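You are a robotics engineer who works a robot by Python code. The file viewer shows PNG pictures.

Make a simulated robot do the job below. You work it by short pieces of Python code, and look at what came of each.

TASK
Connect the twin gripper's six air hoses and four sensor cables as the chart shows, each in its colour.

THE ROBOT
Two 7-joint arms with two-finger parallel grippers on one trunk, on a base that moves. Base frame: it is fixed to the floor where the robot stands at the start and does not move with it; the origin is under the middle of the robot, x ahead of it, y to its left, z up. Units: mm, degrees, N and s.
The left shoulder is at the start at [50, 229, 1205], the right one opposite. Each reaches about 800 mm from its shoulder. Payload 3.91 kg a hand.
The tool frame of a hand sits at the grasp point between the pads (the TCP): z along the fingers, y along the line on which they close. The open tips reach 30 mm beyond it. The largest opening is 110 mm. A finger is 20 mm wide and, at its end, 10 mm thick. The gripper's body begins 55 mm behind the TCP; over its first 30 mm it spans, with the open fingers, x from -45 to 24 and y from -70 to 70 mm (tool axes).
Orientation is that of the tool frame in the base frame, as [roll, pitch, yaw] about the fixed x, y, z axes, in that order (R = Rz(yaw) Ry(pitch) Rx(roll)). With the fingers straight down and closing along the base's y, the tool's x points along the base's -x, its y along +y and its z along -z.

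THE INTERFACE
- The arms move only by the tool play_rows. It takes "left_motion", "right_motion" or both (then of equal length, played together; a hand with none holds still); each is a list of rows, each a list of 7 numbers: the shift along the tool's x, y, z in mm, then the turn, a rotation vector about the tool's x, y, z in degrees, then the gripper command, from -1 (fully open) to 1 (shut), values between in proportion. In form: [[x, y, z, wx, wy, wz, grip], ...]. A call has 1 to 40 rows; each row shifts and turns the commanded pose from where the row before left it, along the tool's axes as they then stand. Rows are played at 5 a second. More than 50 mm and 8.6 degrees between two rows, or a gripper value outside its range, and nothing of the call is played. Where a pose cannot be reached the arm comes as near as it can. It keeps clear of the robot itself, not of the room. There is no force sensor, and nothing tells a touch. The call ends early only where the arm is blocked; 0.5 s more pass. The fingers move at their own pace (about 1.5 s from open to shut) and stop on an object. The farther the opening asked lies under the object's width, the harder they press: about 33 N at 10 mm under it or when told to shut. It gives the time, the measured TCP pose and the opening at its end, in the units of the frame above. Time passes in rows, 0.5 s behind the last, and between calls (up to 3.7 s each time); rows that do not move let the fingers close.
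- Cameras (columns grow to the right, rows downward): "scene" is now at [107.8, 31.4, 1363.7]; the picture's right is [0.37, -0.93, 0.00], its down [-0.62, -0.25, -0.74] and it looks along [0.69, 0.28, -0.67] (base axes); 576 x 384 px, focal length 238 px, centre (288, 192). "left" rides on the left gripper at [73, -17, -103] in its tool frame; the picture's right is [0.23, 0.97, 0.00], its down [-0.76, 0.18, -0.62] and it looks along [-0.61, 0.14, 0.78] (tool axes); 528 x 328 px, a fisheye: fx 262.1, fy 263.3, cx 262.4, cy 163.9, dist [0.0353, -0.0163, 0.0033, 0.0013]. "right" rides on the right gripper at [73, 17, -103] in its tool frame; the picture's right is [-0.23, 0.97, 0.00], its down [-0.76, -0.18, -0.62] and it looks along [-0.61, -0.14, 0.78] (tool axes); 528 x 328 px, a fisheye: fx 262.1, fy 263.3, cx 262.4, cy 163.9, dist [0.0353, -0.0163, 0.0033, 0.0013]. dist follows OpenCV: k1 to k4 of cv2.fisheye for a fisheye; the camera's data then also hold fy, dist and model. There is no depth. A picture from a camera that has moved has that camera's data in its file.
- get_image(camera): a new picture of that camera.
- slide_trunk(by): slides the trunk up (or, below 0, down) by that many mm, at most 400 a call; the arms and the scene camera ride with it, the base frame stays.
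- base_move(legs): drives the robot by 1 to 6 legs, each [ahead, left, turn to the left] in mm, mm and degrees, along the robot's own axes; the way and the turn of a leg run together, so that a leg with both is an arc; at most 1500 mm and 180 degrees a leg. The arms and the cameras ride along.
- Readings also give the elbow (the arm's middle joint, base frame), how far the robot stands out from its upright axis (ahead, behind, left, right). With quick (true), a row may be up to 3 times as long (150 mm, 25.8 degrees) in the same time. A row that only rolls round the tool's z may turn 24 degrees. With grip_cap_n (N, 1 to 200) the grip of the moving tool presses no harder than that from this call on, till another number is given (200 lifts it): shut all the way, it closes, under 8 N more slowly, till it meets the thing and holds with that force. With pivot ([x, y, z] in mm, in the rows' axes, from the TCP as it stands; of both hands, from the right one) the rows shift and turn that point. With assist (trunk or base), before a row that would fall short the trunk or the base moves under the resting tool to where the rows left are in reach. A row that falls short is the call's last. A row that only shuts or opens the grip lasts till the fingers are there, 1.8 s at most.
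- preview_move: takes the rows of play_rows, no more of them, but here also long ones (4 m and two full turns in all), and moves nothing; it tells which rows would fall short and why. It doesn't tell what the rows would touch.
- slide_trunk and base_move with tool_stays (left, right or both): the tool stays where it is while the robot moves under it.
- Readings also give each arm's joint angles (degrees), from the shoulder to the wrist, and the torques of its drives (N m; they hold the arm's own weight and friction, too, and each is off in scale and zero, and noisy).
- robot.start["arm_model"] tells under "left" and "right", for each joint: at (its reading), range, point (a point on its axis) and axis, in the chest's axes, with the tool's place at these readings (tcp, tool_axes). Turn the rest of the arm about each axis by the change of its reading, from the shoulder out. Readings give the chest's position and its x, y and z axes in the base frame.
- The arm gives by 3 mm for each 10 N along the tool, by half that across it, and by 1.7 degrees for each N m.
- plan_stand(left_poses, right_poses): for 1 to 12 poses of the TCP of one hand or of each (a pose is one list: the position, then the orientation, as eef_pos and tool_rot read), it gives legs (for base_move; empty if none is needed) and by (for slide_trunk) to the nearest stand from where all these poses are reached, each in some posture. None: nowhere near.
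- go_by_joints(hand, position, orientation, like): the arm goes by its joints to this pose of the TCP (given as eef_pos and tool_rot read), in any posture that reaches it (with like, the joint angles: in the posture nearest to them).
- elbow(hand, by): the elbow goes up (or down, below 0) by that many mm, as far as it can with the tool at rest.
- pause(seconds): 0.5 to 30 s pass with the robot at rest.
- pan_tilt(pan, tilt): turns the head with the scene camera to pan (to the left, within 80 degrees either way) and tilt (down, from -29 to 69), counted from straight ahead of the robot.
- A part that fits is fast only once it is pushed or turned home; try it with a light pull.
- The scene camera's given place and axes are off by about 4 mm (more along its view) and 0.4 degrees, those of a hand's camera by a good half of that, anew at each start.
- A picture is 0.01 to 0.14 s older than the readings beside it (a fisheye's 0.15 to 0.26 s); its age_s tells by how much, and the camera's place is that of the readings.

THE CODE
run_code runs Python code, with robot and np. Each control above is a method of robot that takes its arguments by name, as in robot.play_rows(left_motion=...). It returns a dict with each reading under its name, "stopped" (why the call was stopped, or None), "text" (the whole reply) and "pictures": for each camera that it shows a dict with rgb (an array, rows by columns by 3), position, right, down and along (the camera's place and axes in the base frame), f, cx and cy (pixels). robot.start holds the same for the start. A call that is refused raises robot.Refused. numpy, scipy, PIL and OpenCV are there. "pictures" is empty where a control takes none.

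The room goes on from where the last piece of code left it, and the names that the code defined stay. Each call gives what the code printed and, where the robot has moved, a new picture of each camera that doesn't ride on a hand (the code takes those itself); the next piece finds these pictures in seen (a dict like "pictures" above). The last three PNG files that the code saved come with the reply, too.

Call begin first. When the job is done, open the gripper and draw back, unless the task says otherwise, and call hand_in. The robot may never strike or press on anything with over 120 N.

Request:
begin()

```text
The code runs in /workdir/runs/start0.
time_s: 0.0
left_eef_pos: [489.9, 228.3, 1179.4]
left_tool_rot: [179.9, 0.0, 180.0]
left_width: 110.0
left_joint angles: [109.0, 42.6, -87.9, 87.0, -76.4, 105.5, -133.5]
left_joint torques: [12.72, -0.61, 5.9, -1.77, -0.08, -0.13, -0.05]
left_elbow: [276.3, 424.3, 1283.8]
right_eef_pos: [411.2, -66.1, 1179.0]
right_tool_rot: [-179.9, -0.1, 180.0]
right_width: 109.9
right_joint angles: [96.2, 22.4, -67.1, 98.4, -79.9, 113.9, -100.7]
right_joint torques: [14.13, -0.6, 5.89, -0.64, 0.02, 0.3, -0.06]
right_elbow: [339.4, -331.2, 1245.0]
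trunk travel left (down, up): [-425.0, 78.0]
robot x, y, heading: [1.1, 0.9, 0.0]
stands out: [538.0, 295.0, 488.0, 396.0]
chest position: [-0.6, -0.5, 1205.3]
chest axes: [[1.0, 0.0, 0.0], [0.0, 1.0, 0.0], [0.0, 0.0, 1.0]]
head pan, tilt: [21.8, 42.1]
at 0 s; pictures: scene
```

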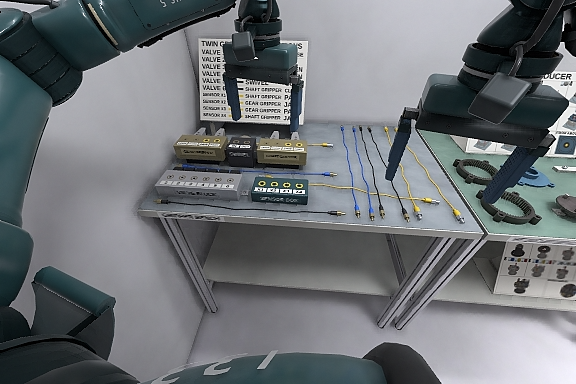

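```python
from PIL import Image
import cv2, json
print(robot.start.keys())
print(robot.start['arm_model'])
def save(img,name,scale=1):
    im=Image.fromarray(img)
    if scale!=1: im=im.resize((int(im.width*scale),int(im.height*scale)),Image.LANCZOS)
    im.save(name)
P={}
for c in ['scene','left','right']:
    r=robot.get_image(camera=c)
    p=r['pictures'][c]; P[c]=p
    print(c,{k:v for k,v in p.items() if k!='rgb'})
    save(p['rgb'],c+'.png',2)
print(r['text'])
```

```text
dict_keys(['stopped', 'text', 'time_s', 'left_eef_pos', 'left_tool_rot', 'left_width', 'left_joint angles', 'left_joint torques', 'left_elbow', 'right_eef_pos', 'right_tool_rot', 'right_width', 'right_joint angles', 'right_joint torques', 'right_elbow', 'trunk travel left (down, up)', 'robot x, y, heading', 'stands out', 'chest position', 'chest axes', 'head pan, tilt', 'pictures', 'arm_model'])
{'left': {'at': [109.04, 42.65, -87.87, 87.04, -76.45, 105.52, -133.46], 'range': [[-66.0, 170.0], [-23.0, 147.0], [-147.0, 147.0], [2.0, 144.0], [-164.0, 164.0], [-115.0, 115.0], [-172.0, 172.0]], 'point': [[50.0, 164.6, 0.0], [50.0, 229.0, 0.0], [114.7, 292.0, 22.3], [278.1, 424.3, 79.5], [355.0, 371.5, 109.7], [490.2, 228.9, 164.4], [490.3, 228.9, 109.4]], 'axis': [[0.0, -1.0, 0.0], [-0.3262, 0.0, 0.9453], [-0.6953, -0.6775, -0.2399], [0.3497, -0.0273, -0.9365], [-0.663, 0.6991, -0.2679], [0.7255, 0.6882, 0.0006], [-0.0007, -0.0001, 1.0]], 'slides': [False, False, False, False, False, False, False], 'tcp': [490.4, 228.9, -25.6], 'tool_axes': [[-1.0, -0.0005, -0.0007], [-0.0005, 1.0, 0.0001], [0.0007, 0.0001, -1.0]]}, 'right': {'at': [96.17, 22.38, -67.12, 98.37, -79.9, 113.91, -100.71], 'range': [[-66.0, 170.0], [-23.0, 147.0], [-147.0, 147.0], [2.0, 144.0], [-164.0, 164.0], [-115.0, 115.0], [-172.0, 172.0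]], 'point': [[50.0, -164.6, 0.0], [50.0, -229.0, 0.0], [135.5, -264.4, 9.2], [341.1, -330.0, 39.3], [376.5, -248.8, 81.4], [411.2, -65.6, 164.1], [411.2, -65.6, 109.1]], 'axis': [[0.0, -1.0, 0.0], [0.1074, 0.0, -0.9942], [0.9193, -0.3808, 0.0993], [-0.2462, -0.3595, 0.9001], [0.17, 0.8982, 0.4053], [-0.9826, 0.1858, 0.0003], [-0.0003, 0.0, -1.0]], 'slides': [False, False, False, False, False, False, False], 'tcp': [411.2, -65.6, -25.9], 'tool_axes': [[-1.0, 0.0, 0.0003], [0.0, 1.0, 0.0], [-0.0003, 0.0, -1.0]]}}
scene {'position': array([ 107.8,   31.4, 1363.7]), 'right': array([ 0.3709, -0.9287,  0.    ]), 'down': array([-0.6224, -0.2486, -0.7422]), 'along': array([ 0.6893,  0.2753, -0.6702]), 'f': 237.9, 'cx': 288.0, 'cy': 192.0, 'age_s': 0.104}
left {'position': array([ 417.3,  211.5, 1281.8]), 'right': array([-2.272e-01,  9.738e-01, -2.000e-04]), 'down': array([0.7607, 0.1777, 0.6244]), 'along': array([ 0.6081,  0.1417, -0.7811]), 'f': 262.1, 'cx': 262.4, 'cy': 163.9, 'fy': 263.3, 'dist': array([ 0.0353, -0.0163,  0.0033,  0.0013]), 'model': 'fisheye', 'age_s': 0.205}
right {'position': array([ 338.8,  -49.6, 1281.6]), 'right': array([2.273e-01, 9.738e-01, 4.000e-04]), 'down': array([ 0.7616, -0.178 ,  0.6232]), 'along': array([ 0.6069, -0.1414, -0.7821]), 'f': 262.1, 'cx': 262.4, 'cy': 163.9, 'fy': 263.3, 'dist': array([ 0.0353, -0.0163,  0.0033,  0.0013]), 'model': 'fisheye', 'age_s': 0.168}
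taken
at 0 s; pictures: scene.png, left.png, right.png
```

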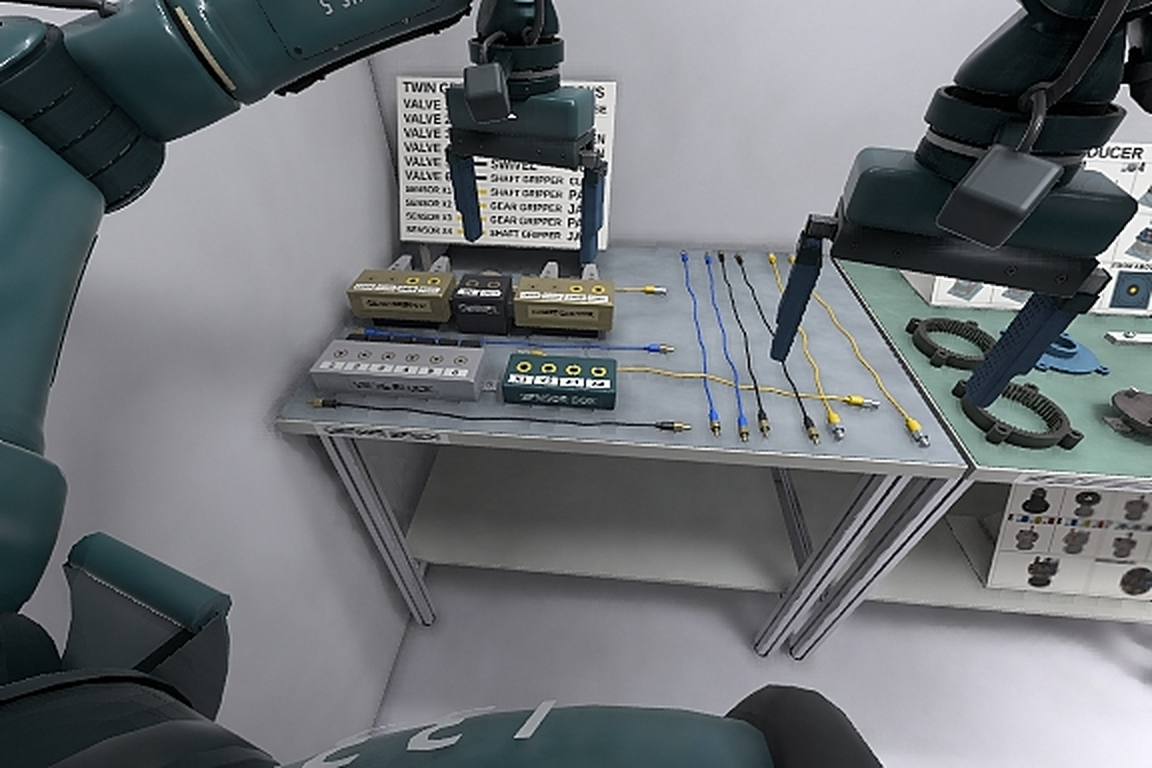

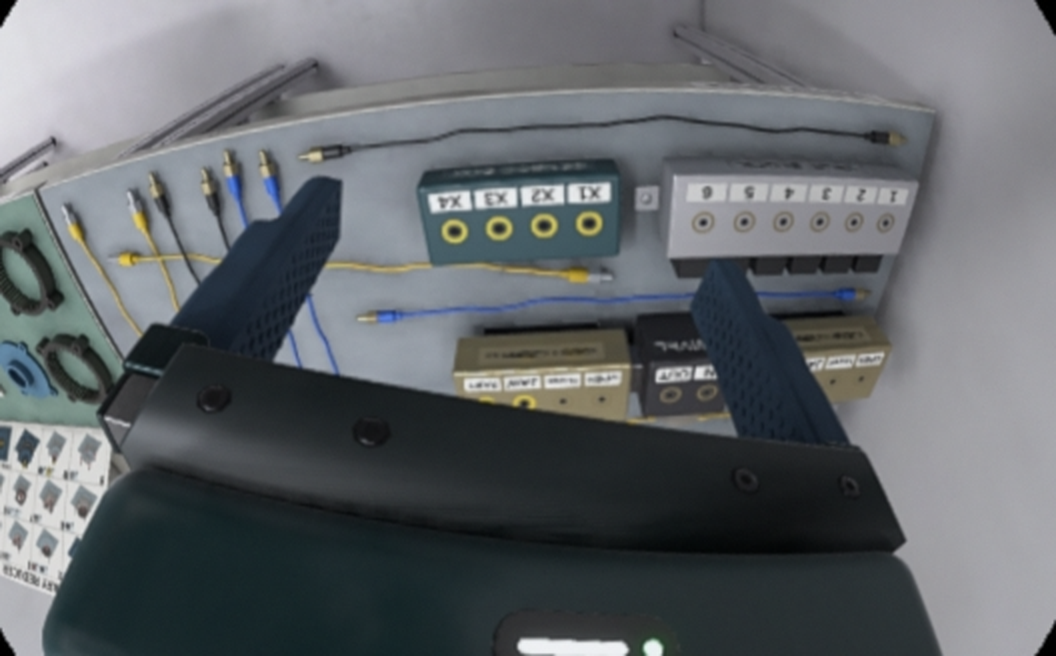

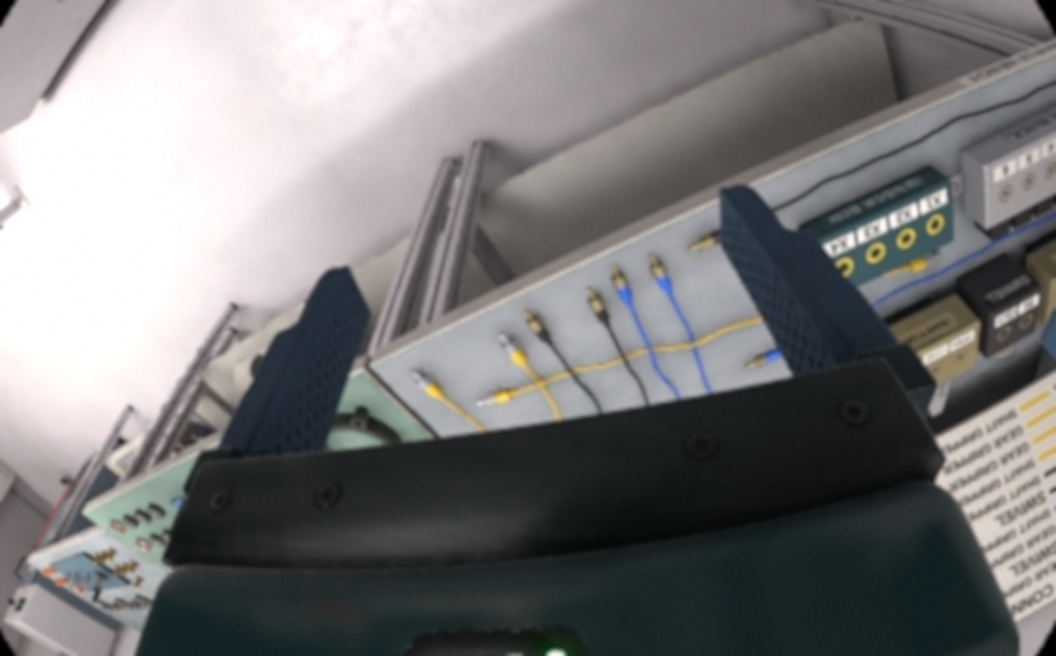

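```python
import time
from scipy.spatial.transform import Rotation as Rot
np.set_printoptions(precision=2,suppress=True,linewidth=150)
def camR(p):
    R=np.stack([p['right'],p['down'],p['along']],1).astype(float)
    u,s,vt=np.linalg.svd(R); return u@vt
def ray(p,uv):
    uv=np.asarray(uv,float)
    if p.get('model')=='fisheye':
        x=(uv[0]-p['cx'])/p['f']; y=(uv[1]-p['cy'])/p['fy']
        td=np.hypot(x,y); th=td; k=p['dist']
        for _ in range(20):
            th=td/(1+k[0]*th**2+k[1]*th**4+k[2]*th**6+k[3]*th**8)
        d=np.array([x/max(td,1e-9)*np.sin(th),y/max(td,1e-9)*np.sin(th),np.cos(th)])
    else:
        d=np.array([(uv[0]-p['cx'])/p['f'],(uv[1]-p['cy'])/p['f'],1]); d/=np.linalg.norm(d)
    return np.asarray(p['position'],float),camR(p)@d
def proj(p,X):
    X=np.asarray(X,float)
    c=(X-p['position'])@camR(p)
    if p.get('model')=='fisheye':
        r=np.hypot(c[...,0],c[...,1]); th=np.arctan2(r,c[...,2]); k=p['dist']
        td=th*(1+k[0]*th**2+k[1]*th**4+k[2]*th**6+k[3]*th**8)
        s=td/np.maximum(r,1e-9)
        return np.stack([p['cx']+p['f']*c[...,0]*s,p['cy']+p['fy']*c[...,1]*s],-1)
    return np.stack([p['cx']+p['f']*c[...,0]/c[...,2],p['cy']+p['f']*c[...,1]/c[...,2]],-1)
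def onz(p,uv,z):
    o,d=ray(p,uv); return o+d*(z-o[2])/d[2]
def tri(obs):
    A=np.zeros((3,3)); b=np.zeros(3)
    for p,uv in obs:
        o,d=ray(p,uv); M=np.eye(3)-np.outer(d,d); A+=M; b+=M@o
    X=np.linalg.solve(A,b)
    return X,[float(np.linalg.norm(proj(p,X)-np.array(uv))) for p,uv in obs]
h=lambda *a:np.array(a)/2-0.25
print(tri([(P['scene'],h(525,365)),(P['left'],h(589,223)),(P['right'],h(935,224))]))
print(tri([(P['scene'],h(598,372)),(P['left'],h(455,231))]))
print(tri([(P['scene'],h(341,353)),(P['left'],h(886,222))]))
print(tri([(P['scene'],h(461,360)),(P['left'],h(703,221)),(P['right'],h(1005,191))]))
print('corner',tri([(P['scene'],h(970,465)),(P['left'],h(38,187)),(P['right'],h(368,362))]))
print('corner',tri([(P['scene'],h(276,420)),(P['left'],h(936,108))]))
print('plug',tri([(P['scene'],h(678,427)),(P['left'],h(315,155)),(P['right'],h(706,243))]))
```

```text
(array([601.71, 309.79, 893.87]), [1.4353172532045784, 1.7204639044257113, 1.6935006488116036])
(array([629.16, 202.61, 895.71]), [0.658633560164588, 1.1982874370835221])
(array([514.45, 584.98, 900.52]), [1.6224838655601908, 2.340627336620686])
(array([573.11, 404.61, 896.3 ]), [1.7504903258292115, 2.008098981235313, 1.4487581975548984])
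corner (array([ 683.07, -314.66,  846.78]), [0.8280014341294848, 1.10303562316347, 0.45950387273680976])
corner (array([395.  , 619.66, 852.88]), [1.3961543572385866, 1.7832669321424304])
plug (array([602.38,  66.19, 856.69]), [1.4761315284764118, 1.196080233219963, 2.1219819188963176])
at 0 s; pictures: none, as the robot has not moved
```

```python
TH=np.radians(17.1)
def T2B(u,v,z): return np.array([u*np.cos(TH)-v*np.sin(TH),u*np.sin(TH)+v*np.cos(TH),z])
def B2T(X):
    X=np.asarray(X,float); return np.stack([X[...,0]*np.cos(TH)+X[...,1]*np.sin(TH),-X[...,0]*np.sin(TH)+X[...,1]*np.cos(TH),X[...,2]],-1)
print('floor line',B2T(onz(P['scene'],h(412,620),0)),B2T(onz(P['scene'],h(375,725),0)))
r=robot.pan_tilt(pan=60,tilt=45)
p=robot.get_image(camera='scene')['pictures']['scene']; S1=p; save(p['rgb'],'a.png',2)
r=robot.pan_tilt(pan=-30,tilt=45)
p=robot.get_image(camera='scene')['pictures']['scene']; S2=p; save(p['rgb'],'b.png',2)
r=robot.pan_tilt(pan=17,tilt=35)
print(r['text'])
```

```text
floor line [612.99 495.15   0.  ] [370.21 501.72   0.  ]
time_s: 5.0
left_eef_pos: [489.9, 228.3, 1179.4]
left_tool_rot: [179.9, 0.0, 180.0]
left_width: 110.0
left_joint angles: [109.0, 42.6, -87.9, 87.0, -76.4, 105.5, -133.5]
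left_joint torques: [12.65, -0.57, 5.91, -1.69, -0.09, -0.14, -0.05]
left_elbow: [276.3, 424.3, 1283.8]
right_eef_pos: [411.1, -66.1, 1179.0]
right_tool_rot: [-179.9, -0.1, 180.0]
right_width: 109.9
right_joint angles: [96.2, 22.4, -67.1, 98.4, -79.9, 113.9, -100.7]
right_joint torques: [13.7, -0.91, 6.25, -1.01, 0.04, 0.29, -0.07]
right_elbow: [339.4, -331.2, 1245.0]
trunk travel left (down, up): [-425.0, 78.0]
robot x, y, heading: [1.1, 0.9, 0.0]
stands out: [538.0, 295.0, 488.0, 396.0]
chest position: [-0.6, -0.5, 1205.3]
chest axes: [[1.0, 0.0, 0.0], [0.0, 1.0, 0.0], [0.0, 0.0, 1.0]]
head pan, tilt: [16.9, 35.1]
at 5 s; pictures: scene, a.png, b.png
```

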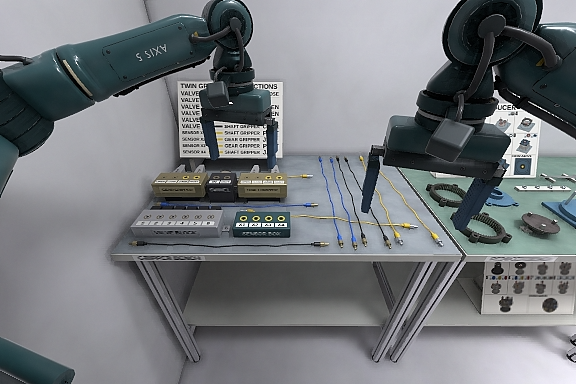

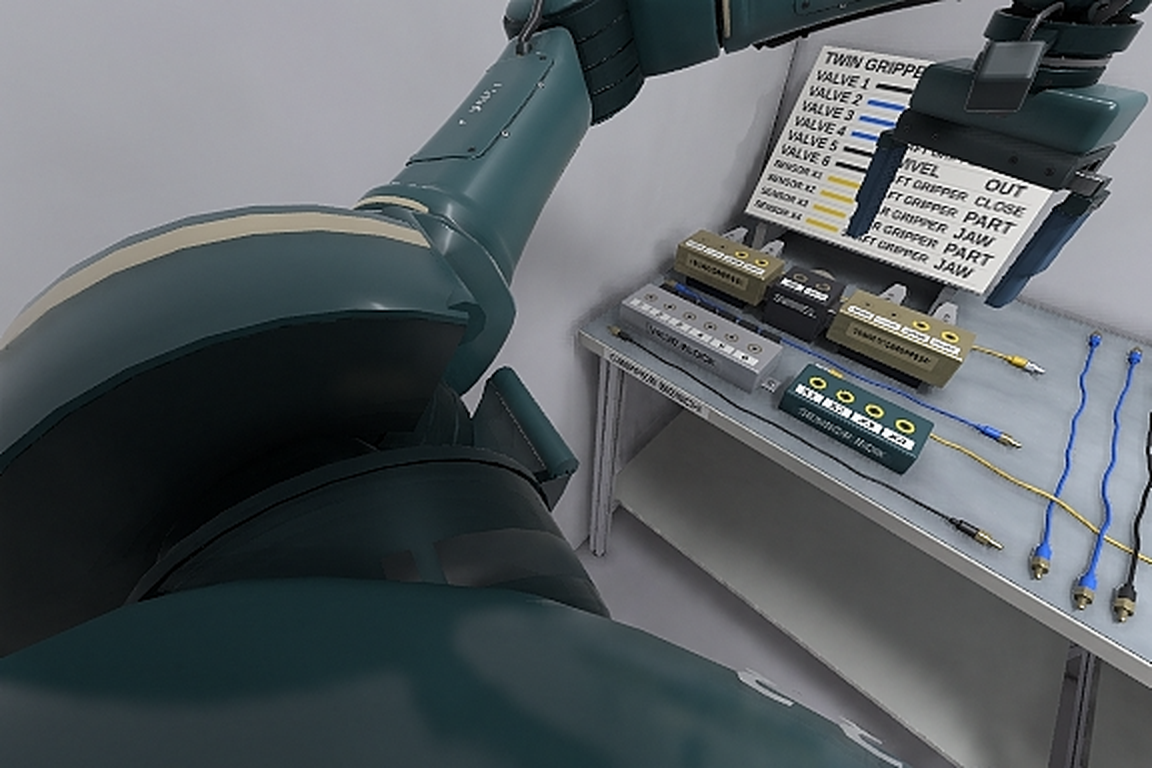

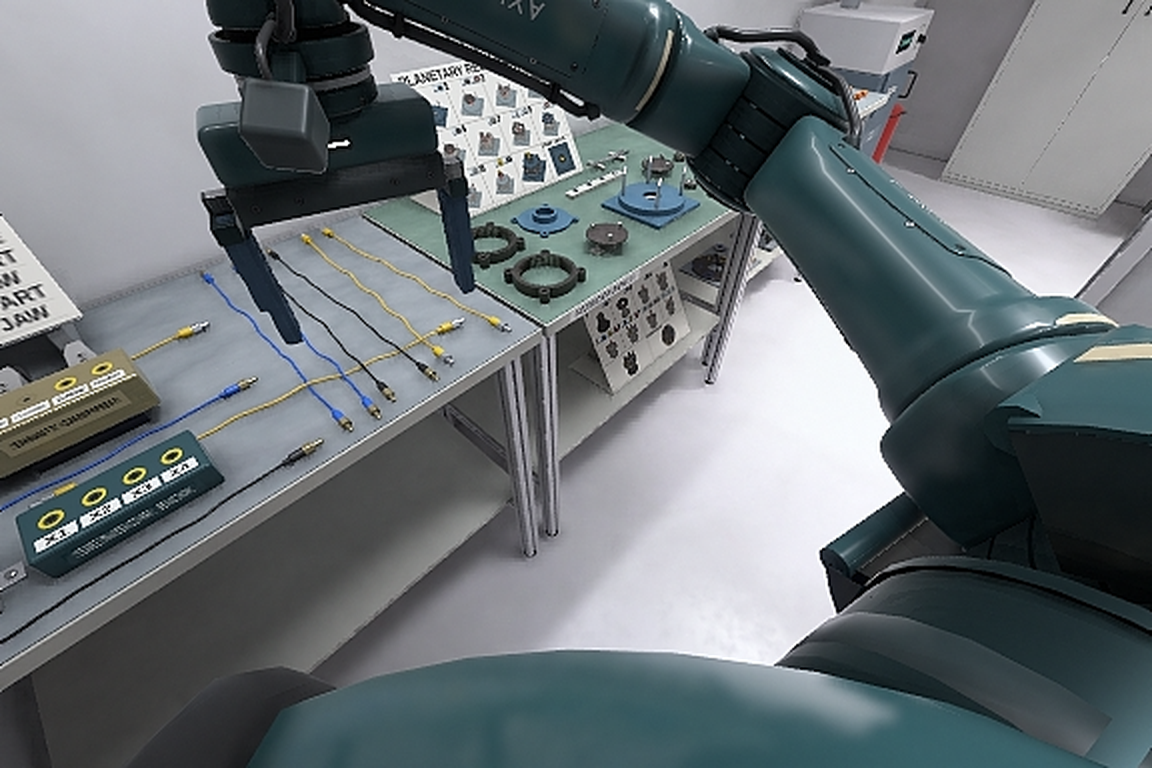

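```python
RT=Rot.from_euler('z',TH).as_matrix()   # table -> base
LAST={'r':r}
GR={'left':-1.0,'right':-1.0}
def upd(r):
    if 'left_eef_pos' in r: LAST['r']=r
    if r.get('stopped'): print('STOPPED:',r['stopped'])
    return r
def pose(hand,r=None):
    r=r or LAST['r']
    return RT.T@np.array(r[hand+'_eef_pos'],float), RT.T@Rot.from_euler('xyz',r[hand+'_tool_rot'],degrees=True).as_matrix()
def w2g(w): return float(np.clip(1-w/55,-1,1))
def mkrows(p0,R0,wps,g,v=40,w=7.5):
    rows=[]; p=p0.copy(); R=R0.copy()
    for (p1,R1) in wps:
        p1=np.asarray(p1,float)
        if R1 is None: R1=R
        rv=Rot.from_matrix(R.T@R1).as_rotvec()
        n=int(max(1,np.ceil(np.linalg.norm(p1-p)/v),np.ceil(np.degrees(np.linalg.norm(rv))/w)))
        d=(p1-p)/n; dR=Rot.from_rotvec(rv/n).as_matrix()
        for i in range(n):
            rows.append([float(x) for x in list(R.T@d)+list(np.degrees(rv/n))]+[g])
            R=R@dR
        p=p1.copy()
    return rows
def play(hand,rows,**kw):
    for i in range(0,len(rows),40):
        r=upd(robot.play_rows(**{hand+'_motion':rows[i:i+40]},**kw))
        if r.get('stopped'): break
    return r
def st(hand=None):
    r=LAST['r']
    for hd in ([hand] if hand else ['left','right']):
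        p,R=pose(hd)
        print(hd,'p',p,'z',R[:,2],'x',R[:,0],'w',r[hd+'_width'],'elb',RT.T@np.array(r[hd+'_elbow']),'q',r[hd+'_joint angles'])
def goto(hand,*wps,v=40,w=7.5,**kw):
    p0,R0=pose(hand)
    return play(hand,mkrows(p0,R0,wps,GR[hand],v,w),**kw)
def prev(hand,*wps):
    p0,R0=pose(hand)
    rows=mkrows(p0,R0,wps,GR[hand],1e4,90)
    return robot.preview_move(**{hand+'_motion':rows})
def snap(c):
    p=dict(robot.get_image(camera=c)['pictures'][c])
    for k in ['position','right','down','along']: p[k]=RT.T@np.asarray(p[k],float)
    if c!='scene': p['tp'],p['tR']=pose(c)
    p['cam']=c
    return p
def Rzx(z,x):
    z=np.asarray(z,float); z=z/np.linalg.norm(z); x=np.asarray(x,float); x=x-z*(x@z); x/=np.linalg.norm(x)
    return np.stack([x,np.cross(z,x),z],1)
def crop(p,c,half=40,s=8):
    x0=int(round(c[0]))-half; y0=int(round(c[1]))-half
    im=Image.fromarray(p['rgb']).crop((x0,y0,x0+2*half,y0+2*half)).resize((2*half*s,2*half*s),Image.BICUBIC)
    return im
st()
pl,Rl=pose('left')
print(prev('left',(pl+np.array([-120,130,0]),Rl))['text'])
pr,Rr=pose('right')
print(prev('right',(pr+np.array([0,-100,0]),Rr))['text'])
```

```text
left p [ 535.37   74.16 1179.4 ] z [ 0.  0. -1.] x [-0.96  0.29 -0.  ] w 110.0 elb [ 388.85  324.3  1283.8 ] q [109.0, 42.6, -87.9, 87.0, -76.4, 105.5, -133.5]
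right p [ 373.49 -184.06 1179.  ] z [-0. -0. -1.] x [-0.96  0.29  0.  ] w 109.9 elb [ 227.01 -416.36 1245.  ] q [96.2, 22.4, -67.1, 98.4, -79.9, 113.9, -100.7]
every row is in reach
every row is in reach
at 5 s; pictures: scene
```

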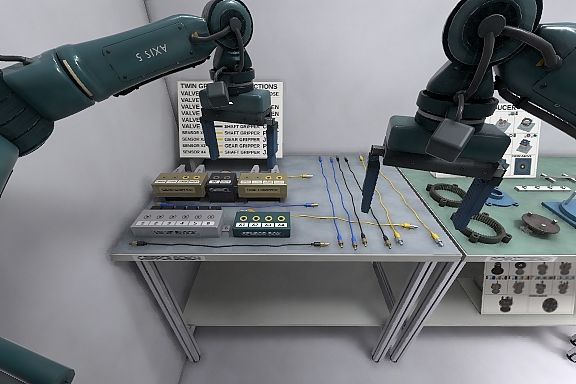

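```python
def Rtilt(az,tilt,cam='under'):
    # fingers point toward azimuth az (deg, table frame), tilt deg from straight down; camera under or over the hand
    a=np.radians(az); t=np.radians(tilt)
    hd=np.array([np.cos(a),np.sin(a),0]); up=np.array([0,0,1.])
    z=hd*np.sin(t)-up*np.cos(t); x=-hd*np.cos(t)-up*np.sin(t)
    return Rzx(z,x if cam=='under' else -x)
wp=(np.array([700,200,1110.]),Rtilt(0,55))
print(prev('left',wp)['text'])
goto('left',wp); st('left')
L1=snap('left'); save(L1['rgb'][::-1,::-1].copy(),'a.png',2.5)
```

```text
every row is in reach
left p [ 697.75  199.66 1110.5 ] z [ 0.82 -0.   -0.57] x [-0.57 -0.   -0.82] w 110.0 elb [ 336.75  420.57 1214.8 ] q [94.4, 64.9, -93.2, 98.7, -135.4, 59.0, -115.5]
at 7 s; pictures: scene, a.png
```

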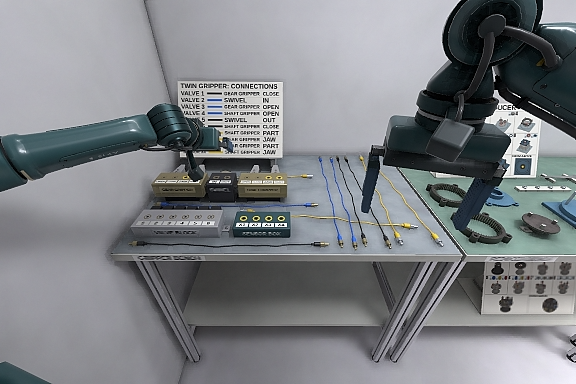

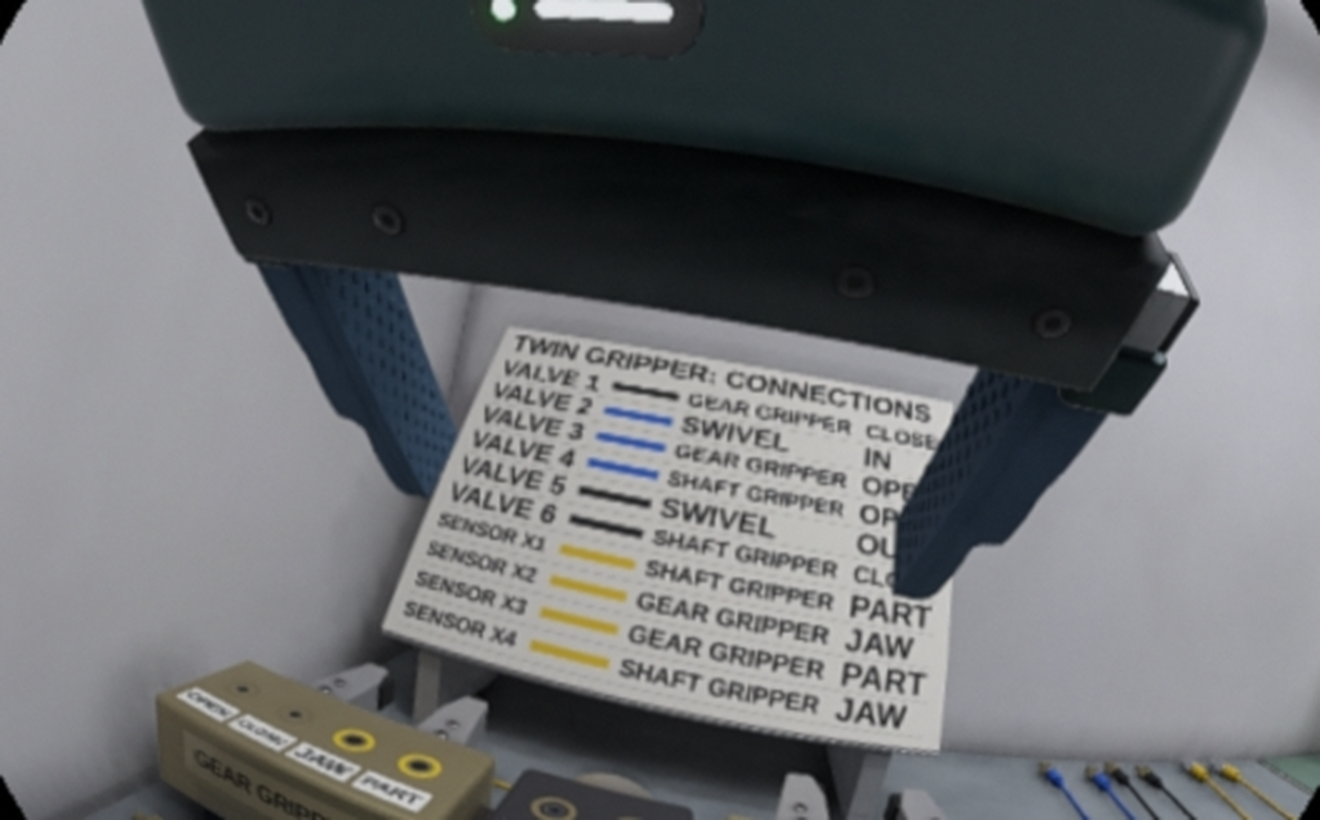

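```python
print(LAST['r']['text'])
r=upd(robot.pause(seconds=0.5)); st('left'); print(r['stands out'])
save(seen['scene']['rgb'][70:170,165:295],'a.png',8)
print(robot.get_image(camera='left').keys())
```

```text
time_s: 7.1
left_eef_pos: [608.2, 396.0, 1110.5]
left_tool_rot: [-179.5, 54.9, -162.5]
left_width: 110.0
left_joint angles: [94.4, 64.9, -93.2, 98.7, -135.4, 59.0, -115.5]
left_joint torques: [11.18, 0.47, 7.03, -0.51, -0.72, -0.42, 0.0]
left_elbow: [198.2, 501.0, 1214.8]
right_eef_pos: [411.0, -66.0, 1179.0]
right_tool_rot: [-179.9, -0.1, 180.0]
right_width: 109.9
right_joint angles: [96.2, 22.4, -67.1, 98.4, -79.9, 113.9, -100.7]
right_joint torques: [13.61, -0.76, 6.14, -0.04, 0.03, 0.27, -0.06]
right_elbow: [339.4, -331.2, 1245.0]
left joints allow a turn about the tool's z of: [60.0, -330.0]
trunk travel left (down, up): [-425.0, 78.0]
robot x, y, heading: [1.1, 0.9, 0.0]
stands out: [656.0, 295.0, 564.0, 396.0]
chest position: [-0.7, -0.5, 1205.3]
chest axes: [[1.0, 0.0, 0.0001], [0.0, 1.0, 0.0], [-0.0001, 0.0, 1.0]]
head pan, tilt: [16.9, 35.1]
left p [ 698.09  200.08 1110.3 ] z [ 0.82 -0.   -0.57] x [-0.57 -0.   -0.82] w 110.0 elb [ 336.75  420.57 1214.8 ] q [94.4, 64.9, -93.2, 98.6, -135.4, 58.9, -115.6]
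[656.0, 295.0, 563.0, 396.0]
dict_keys(['stopped', 'text', 'taken', 'pictures'])
at 8 s; pictures: scene, a.png
```

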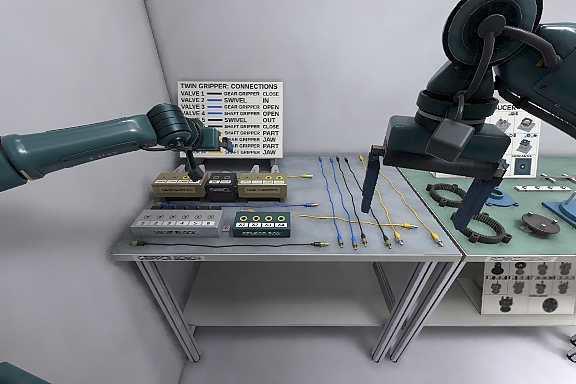

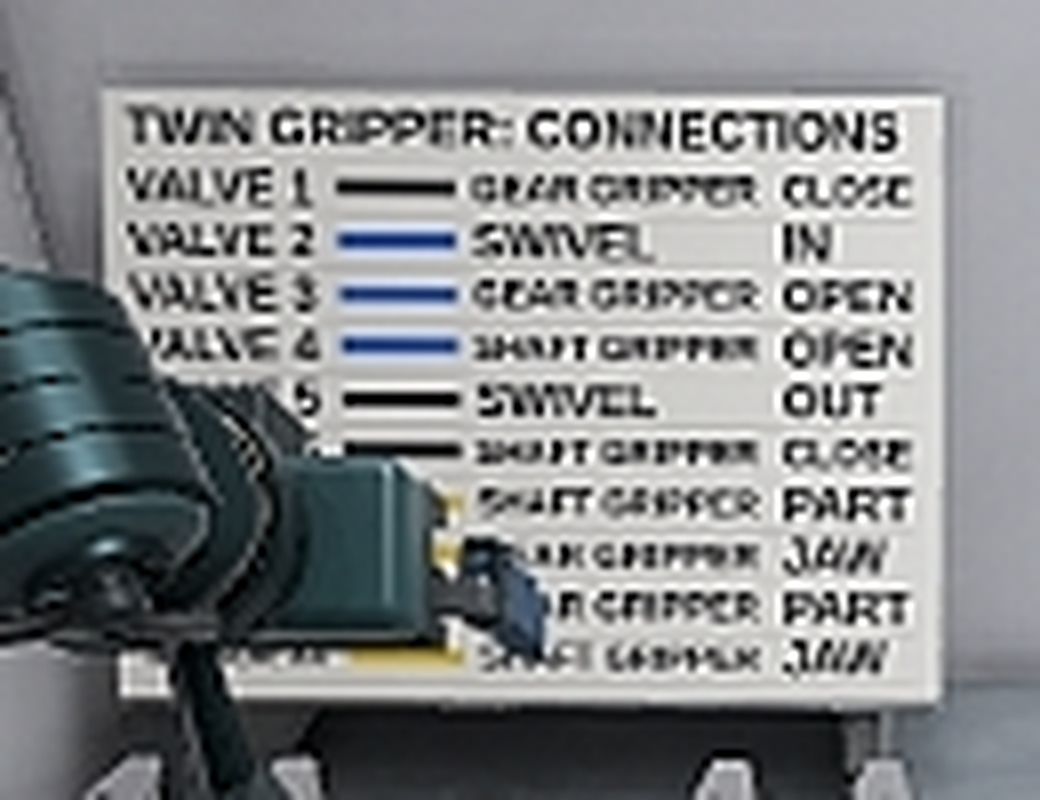

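```python
r=upd(robot.base_move(legs=[[0,-90,0]])); st()
goto('left',(np.array([480,20,1170.]),Rtilt(-10,0))); st('left')
def base_to(u,v,hd,**kw):
    x,y,h0=LAST['r']['robot x, y, heading']
    tgt=T2B(u,v,0)[:2]-np.array([x,y]); a=np.radians(h0)
    loc=np.array([[np.cos(a),np.sin(a)],[-np.sin(a),np.cos(a)]])@tgt
    turn=hd+np.degrees(TH)-h0
    legs=[]
    if np.linalg.norm(loc)>3: legs.append([float(loc[0]),float(loc[1]),0])
    if abs(turn)>0.7: legs.append([0,0,float(turn)])
    r=upd(robot.base_move(legs=legs,**kw))
    x,y,h0=r['robot x, y, heading']; print('base',B2T([x,y,0])[:2],h0-np.degrees(TH),r['stands out'])
    return r
base_to(170,-130,0); st()
```

```text
left p [ 673.02  115.2  1109.4 ] z [ 0.82 -0.01 -0.57] x [-0.58 -0.   -0.82] w 110.0 elb [ 313.72  333.81 1215.5 ] q [94.4, 64.8, -93.2, 98.5, -135.4, 59.0, -115.5]
right p [ 347.83 -267.81 1179.7 ] z [-0. -0. -1.] x [-0.96  0.29  0.  ] w 109.9 elb [ 203.38 -498.96 1247.2 ] q [96.2, 22.4, -67.1, 98.4, -79.9, 113.9, -100.7]
left p [ 481.1   19.5 1168.1] z [ 0.  0. -1.] x [-0.99  0.17  0.  ] w 110.0 elb [ 349.19  276.34 1269.1 ] q [107.9, 50.3, -86.0, 97.6, -75.9, 106.1, -122.9]
base [ 171.33 -129.71] -0.20000000000000284 [501.0, 295.0, 519.0, 395.0]
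left p [ 625.79  116.75 1167.9 ] z [-0.  0. -1.] x [-0.99 -0.13  0.  ] w 110.0 elb [ 422.7   323.82 1268.5 ] q [107.9, 50.3, -86.0, 97.7, -76.0, 106.0, -122.9]
right p [ 581.64 -198.19 1179.2 ] z [ 0.  0. -1.] x [-1.    0.01 -0.  ] w 109.9 elb [ 509.4 -461.9 1242.9] q [96.2, 22.4, -67.1, 98.3, -79.9, 113.9, -100.7]
at 14 s; pictures: scene
```

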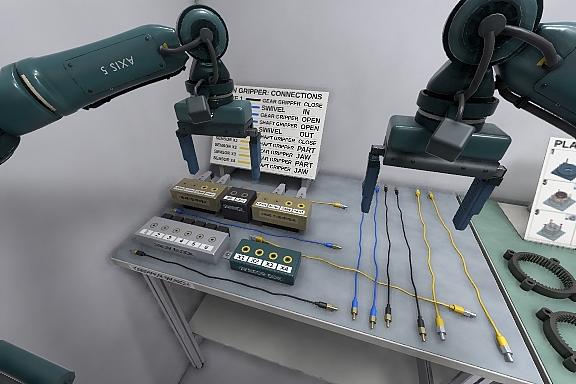

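```python
def settle(t=0.5): return upd(robot.pause(seconds=t))
def look(hand,p,R,v=40):
    goto(hand,(np.array(p,float),R),v=v)
    settle()
    pp,RR=pose(hand); print('err',pp-np.array(p),np.degrees(Rot.from_matrix(R.T@RR).as_rotvec()))
    return snap(hand)
def flip(p,s=2): return Image.fromarray(p['rgb'][::-1,::-1].copy()).resize((int(528*s),int(328*s)),Image.LANCZOS)
SV=[]
for pp,R in [((690,290,1010),Rtilt(10,0)),((690,90,1010),Rtilt(10,0))]:
    print(prev('left',(np.array(pp,float),R))['text'])
    SV.append(look('left',pp,R)); st('left')
save(SV[0]['rgb'],'a.png',2.5); save(SV[1]['rgb'],'b.png',2.5)
```

```text
every row is in reach
err [0.01 0.45 0.7 ] [ 0.1 -0.3  0. ]
left p [ 690.01  290.45 1010.7 ] z [ 0.01 -0.   -1.  ] x [-0.98 -0.17 -0.01] w 110.0 elb [ 395.41  358.9  1203.5 ] q [90.3, 59.9, -91.1, 76.0, -89.6, 89.0, -153.7]
every row is in reach
err [-1.66 -0.86 -0.5 ] [ 0.2  0.4 -0. ]
left p [ 688.34   89.14 1009.5 ] z [-0.01 -0.   -1.  ] x [-0.98 -0.17  0.01] w 110.0 elb [ 464.41  292.06 1209.7 ] q [89.3, 42.2, -91.4, 87.8, -90.2, 88.2, -124.2]
at 19 s; pictures: scene, a.png, b.png
```

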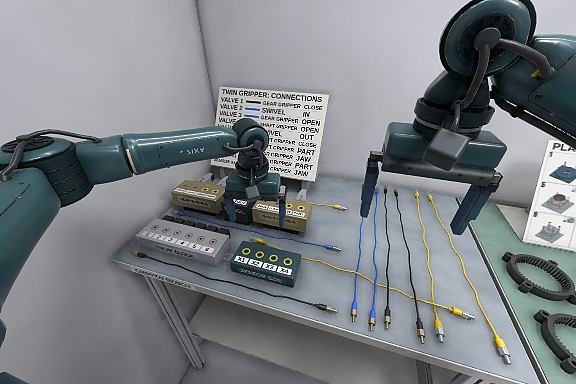

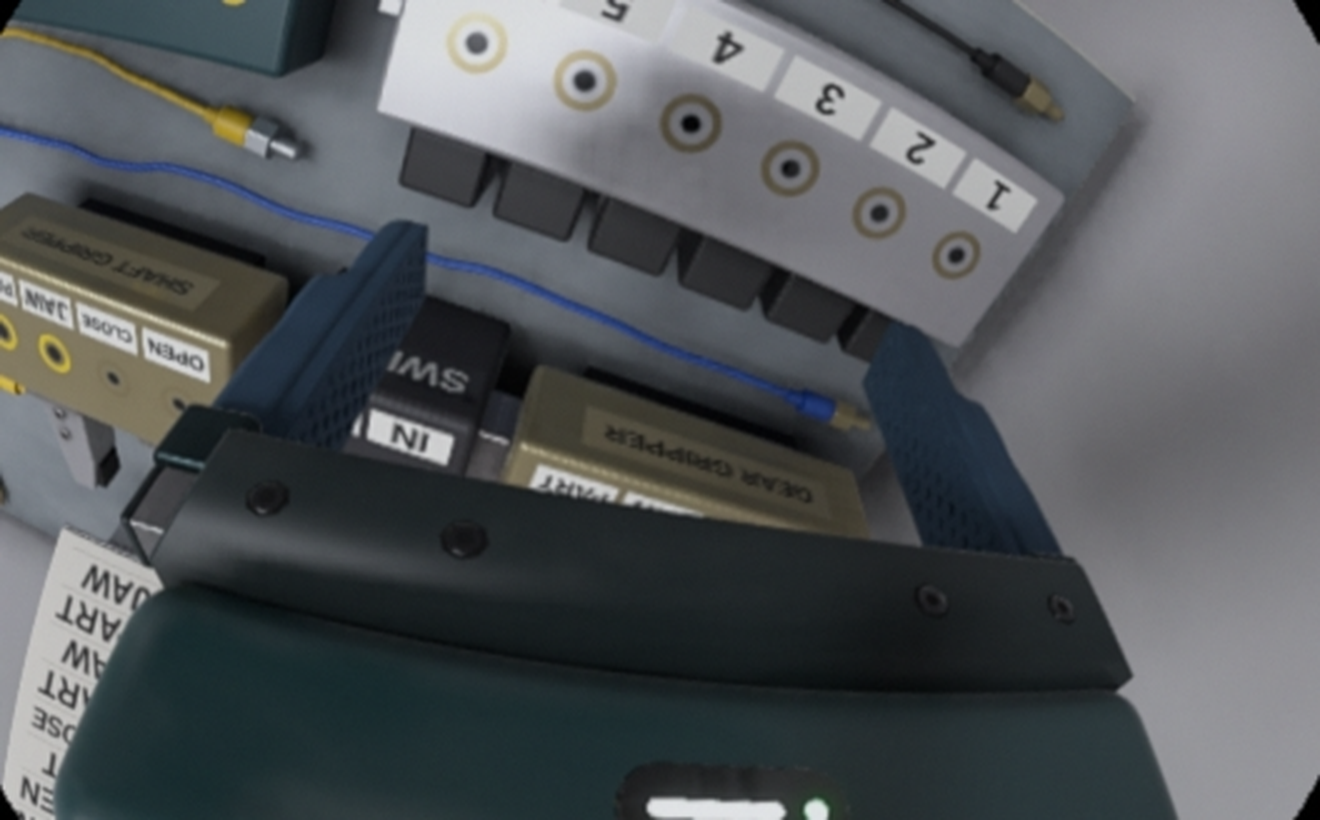

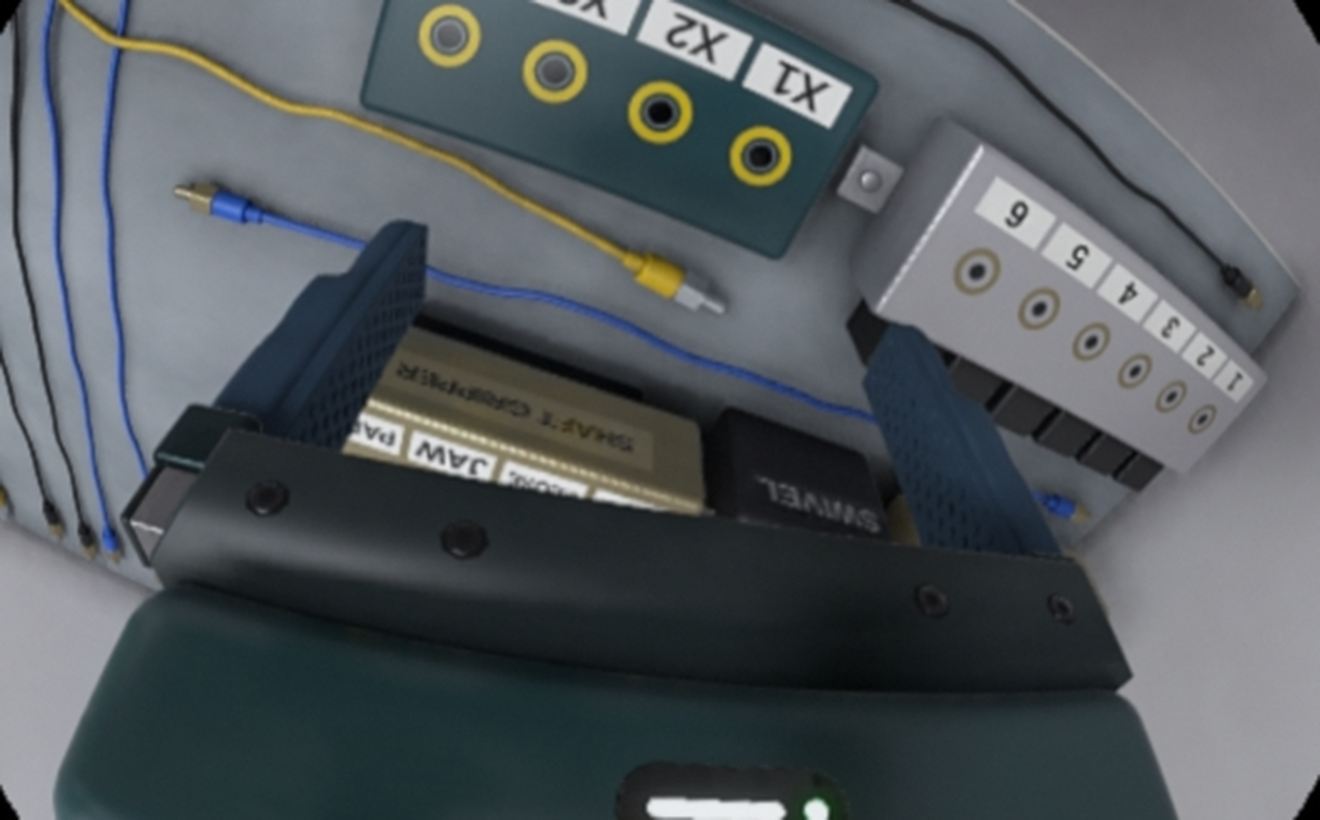

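```python
S=snap('scene'); save(S['rgb'],'c.png',2)
fl=lambda x,y,s=2.5:np.array([527-((x+.5)/s-.5),327-((y+.5)/s-.5)])
sc=lambda x,y,s=2.5:np.array([(x+.5)/s-.5,(y+.5)/s-.5])
for nm,a,b in [('TL',fl(509,327),(219,86)),('BL',fl(383,630),(210,163)),('BR',fl(940,750),(314,180))]:
    print(nm,tri([(L1,a),(S,b)]))
print('gear open',tri([(L1,fl(243,689)),(S,(185,184))]))
print('gear part',tri([(L1,fl(419,765)),(S,(212,189))]))
for pp,R in [((790,270,1030),Rtilt(10,10)),((790,80,1030),Rtilt(0,10))]:
    print(prev('left',(np.array(pp,float),R))['text'])
```

```text
TL (array([1155.91,  430.35, 1187.53]), [1.6786990771897397, 1.1435463803502945])
BL (array([991.23, 420.23, 935.5 ]), [3.6796700661648094, 1.8148310449864258])
BR (array([991.33,  11.32, 936.48]), [0.07087797954948535, 0.035554185080449746])
gear open (array([849.82, 432.88, 925.94]), [4.374083122012352, 1.9299304214508983])
gear part (array([780.08, 278.35, 977.53]), [5.589032532989197, 1.7921750298708323])
every row is in reach
every row is in reach
at 19 s; pictures: scene, c.png
```

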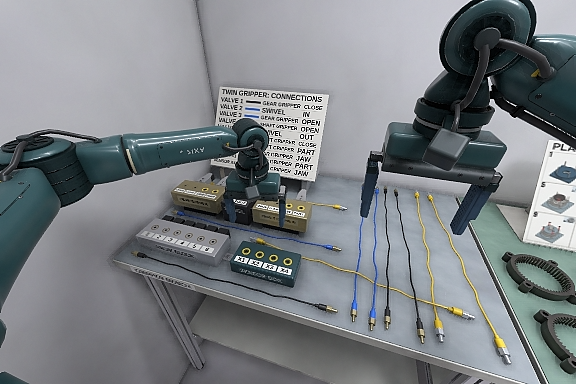

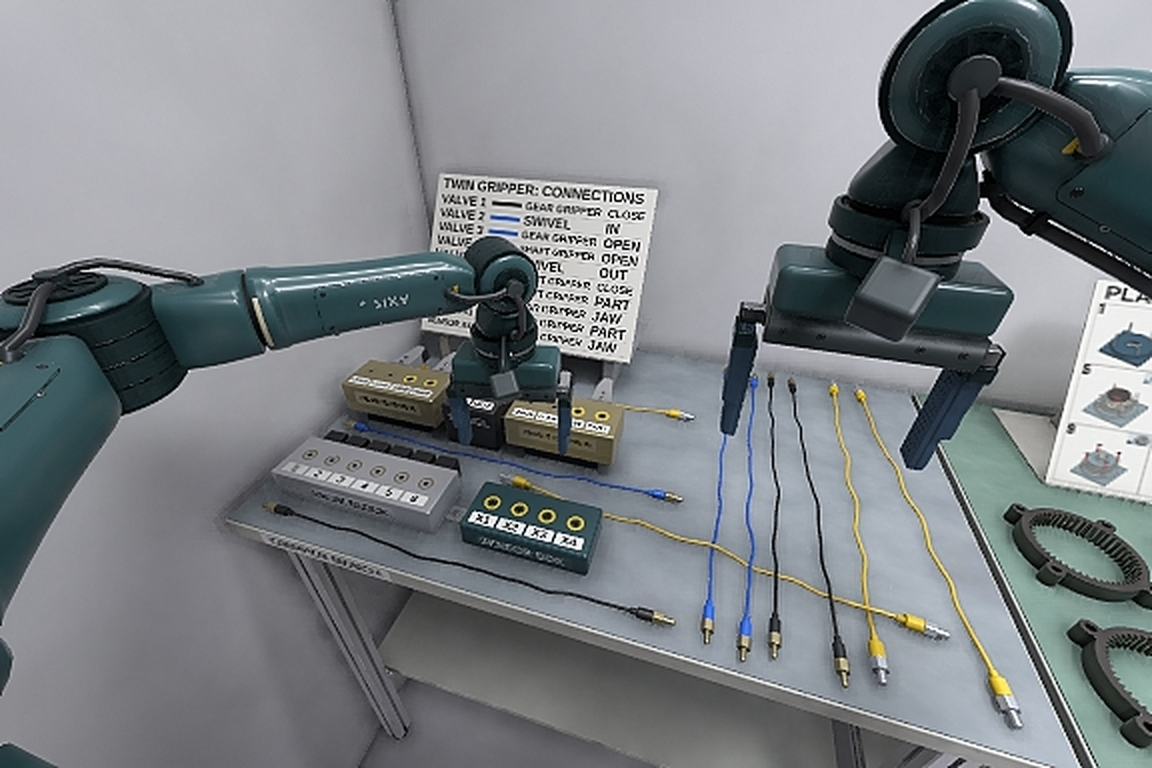

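```python
for pp,R in [((790,80,1030),Rtilt(0,10)),((790,290,1030),Rtilt(10,12))]:
    SV.append(look('left',pp,R)); st('left')
save(SV[2]['rgb'],'a.png',2.5); save(SV[3]['rgb'],'b.png',2.5)
R0=look('right',(560,-200,1170),Rtilt(0,-35)); save(R0['rgb'],'c.png',2)
```

```text
err [ 1.07 -0.07  0.  ] [-0.4 -0.1 -0. ]
left p [ 791.07   79.93 1030.  ] z [ 0.18  0.01 -0.98] x [-0.98  0.   -0.18] w 110.0 elb [ 499.27  239.06 1208.4 ] q [91.0, 30.4, -89.8, 65.6, -95.7, 82.9, -144.2]
err [ 0.49 -0.43 -1.  ] [0.04 0.2  0.2 ]
left p [ 790.49  289.57 1029.  ] z [ 0.2   0.03 -0.98] x [-0.96 -0.17 -0.2 ] w 110.0 elb [ 451.77  306.41 1205.9 ] q [89.9, 46.2, -87.9, 54.4, -95.0, 80.4, -161.6]
err [1.37 1.56 0.5 ] [-0.  -0.1  0. ]
at 24 s; pictures: scene, a.png, b.png, c.png
```

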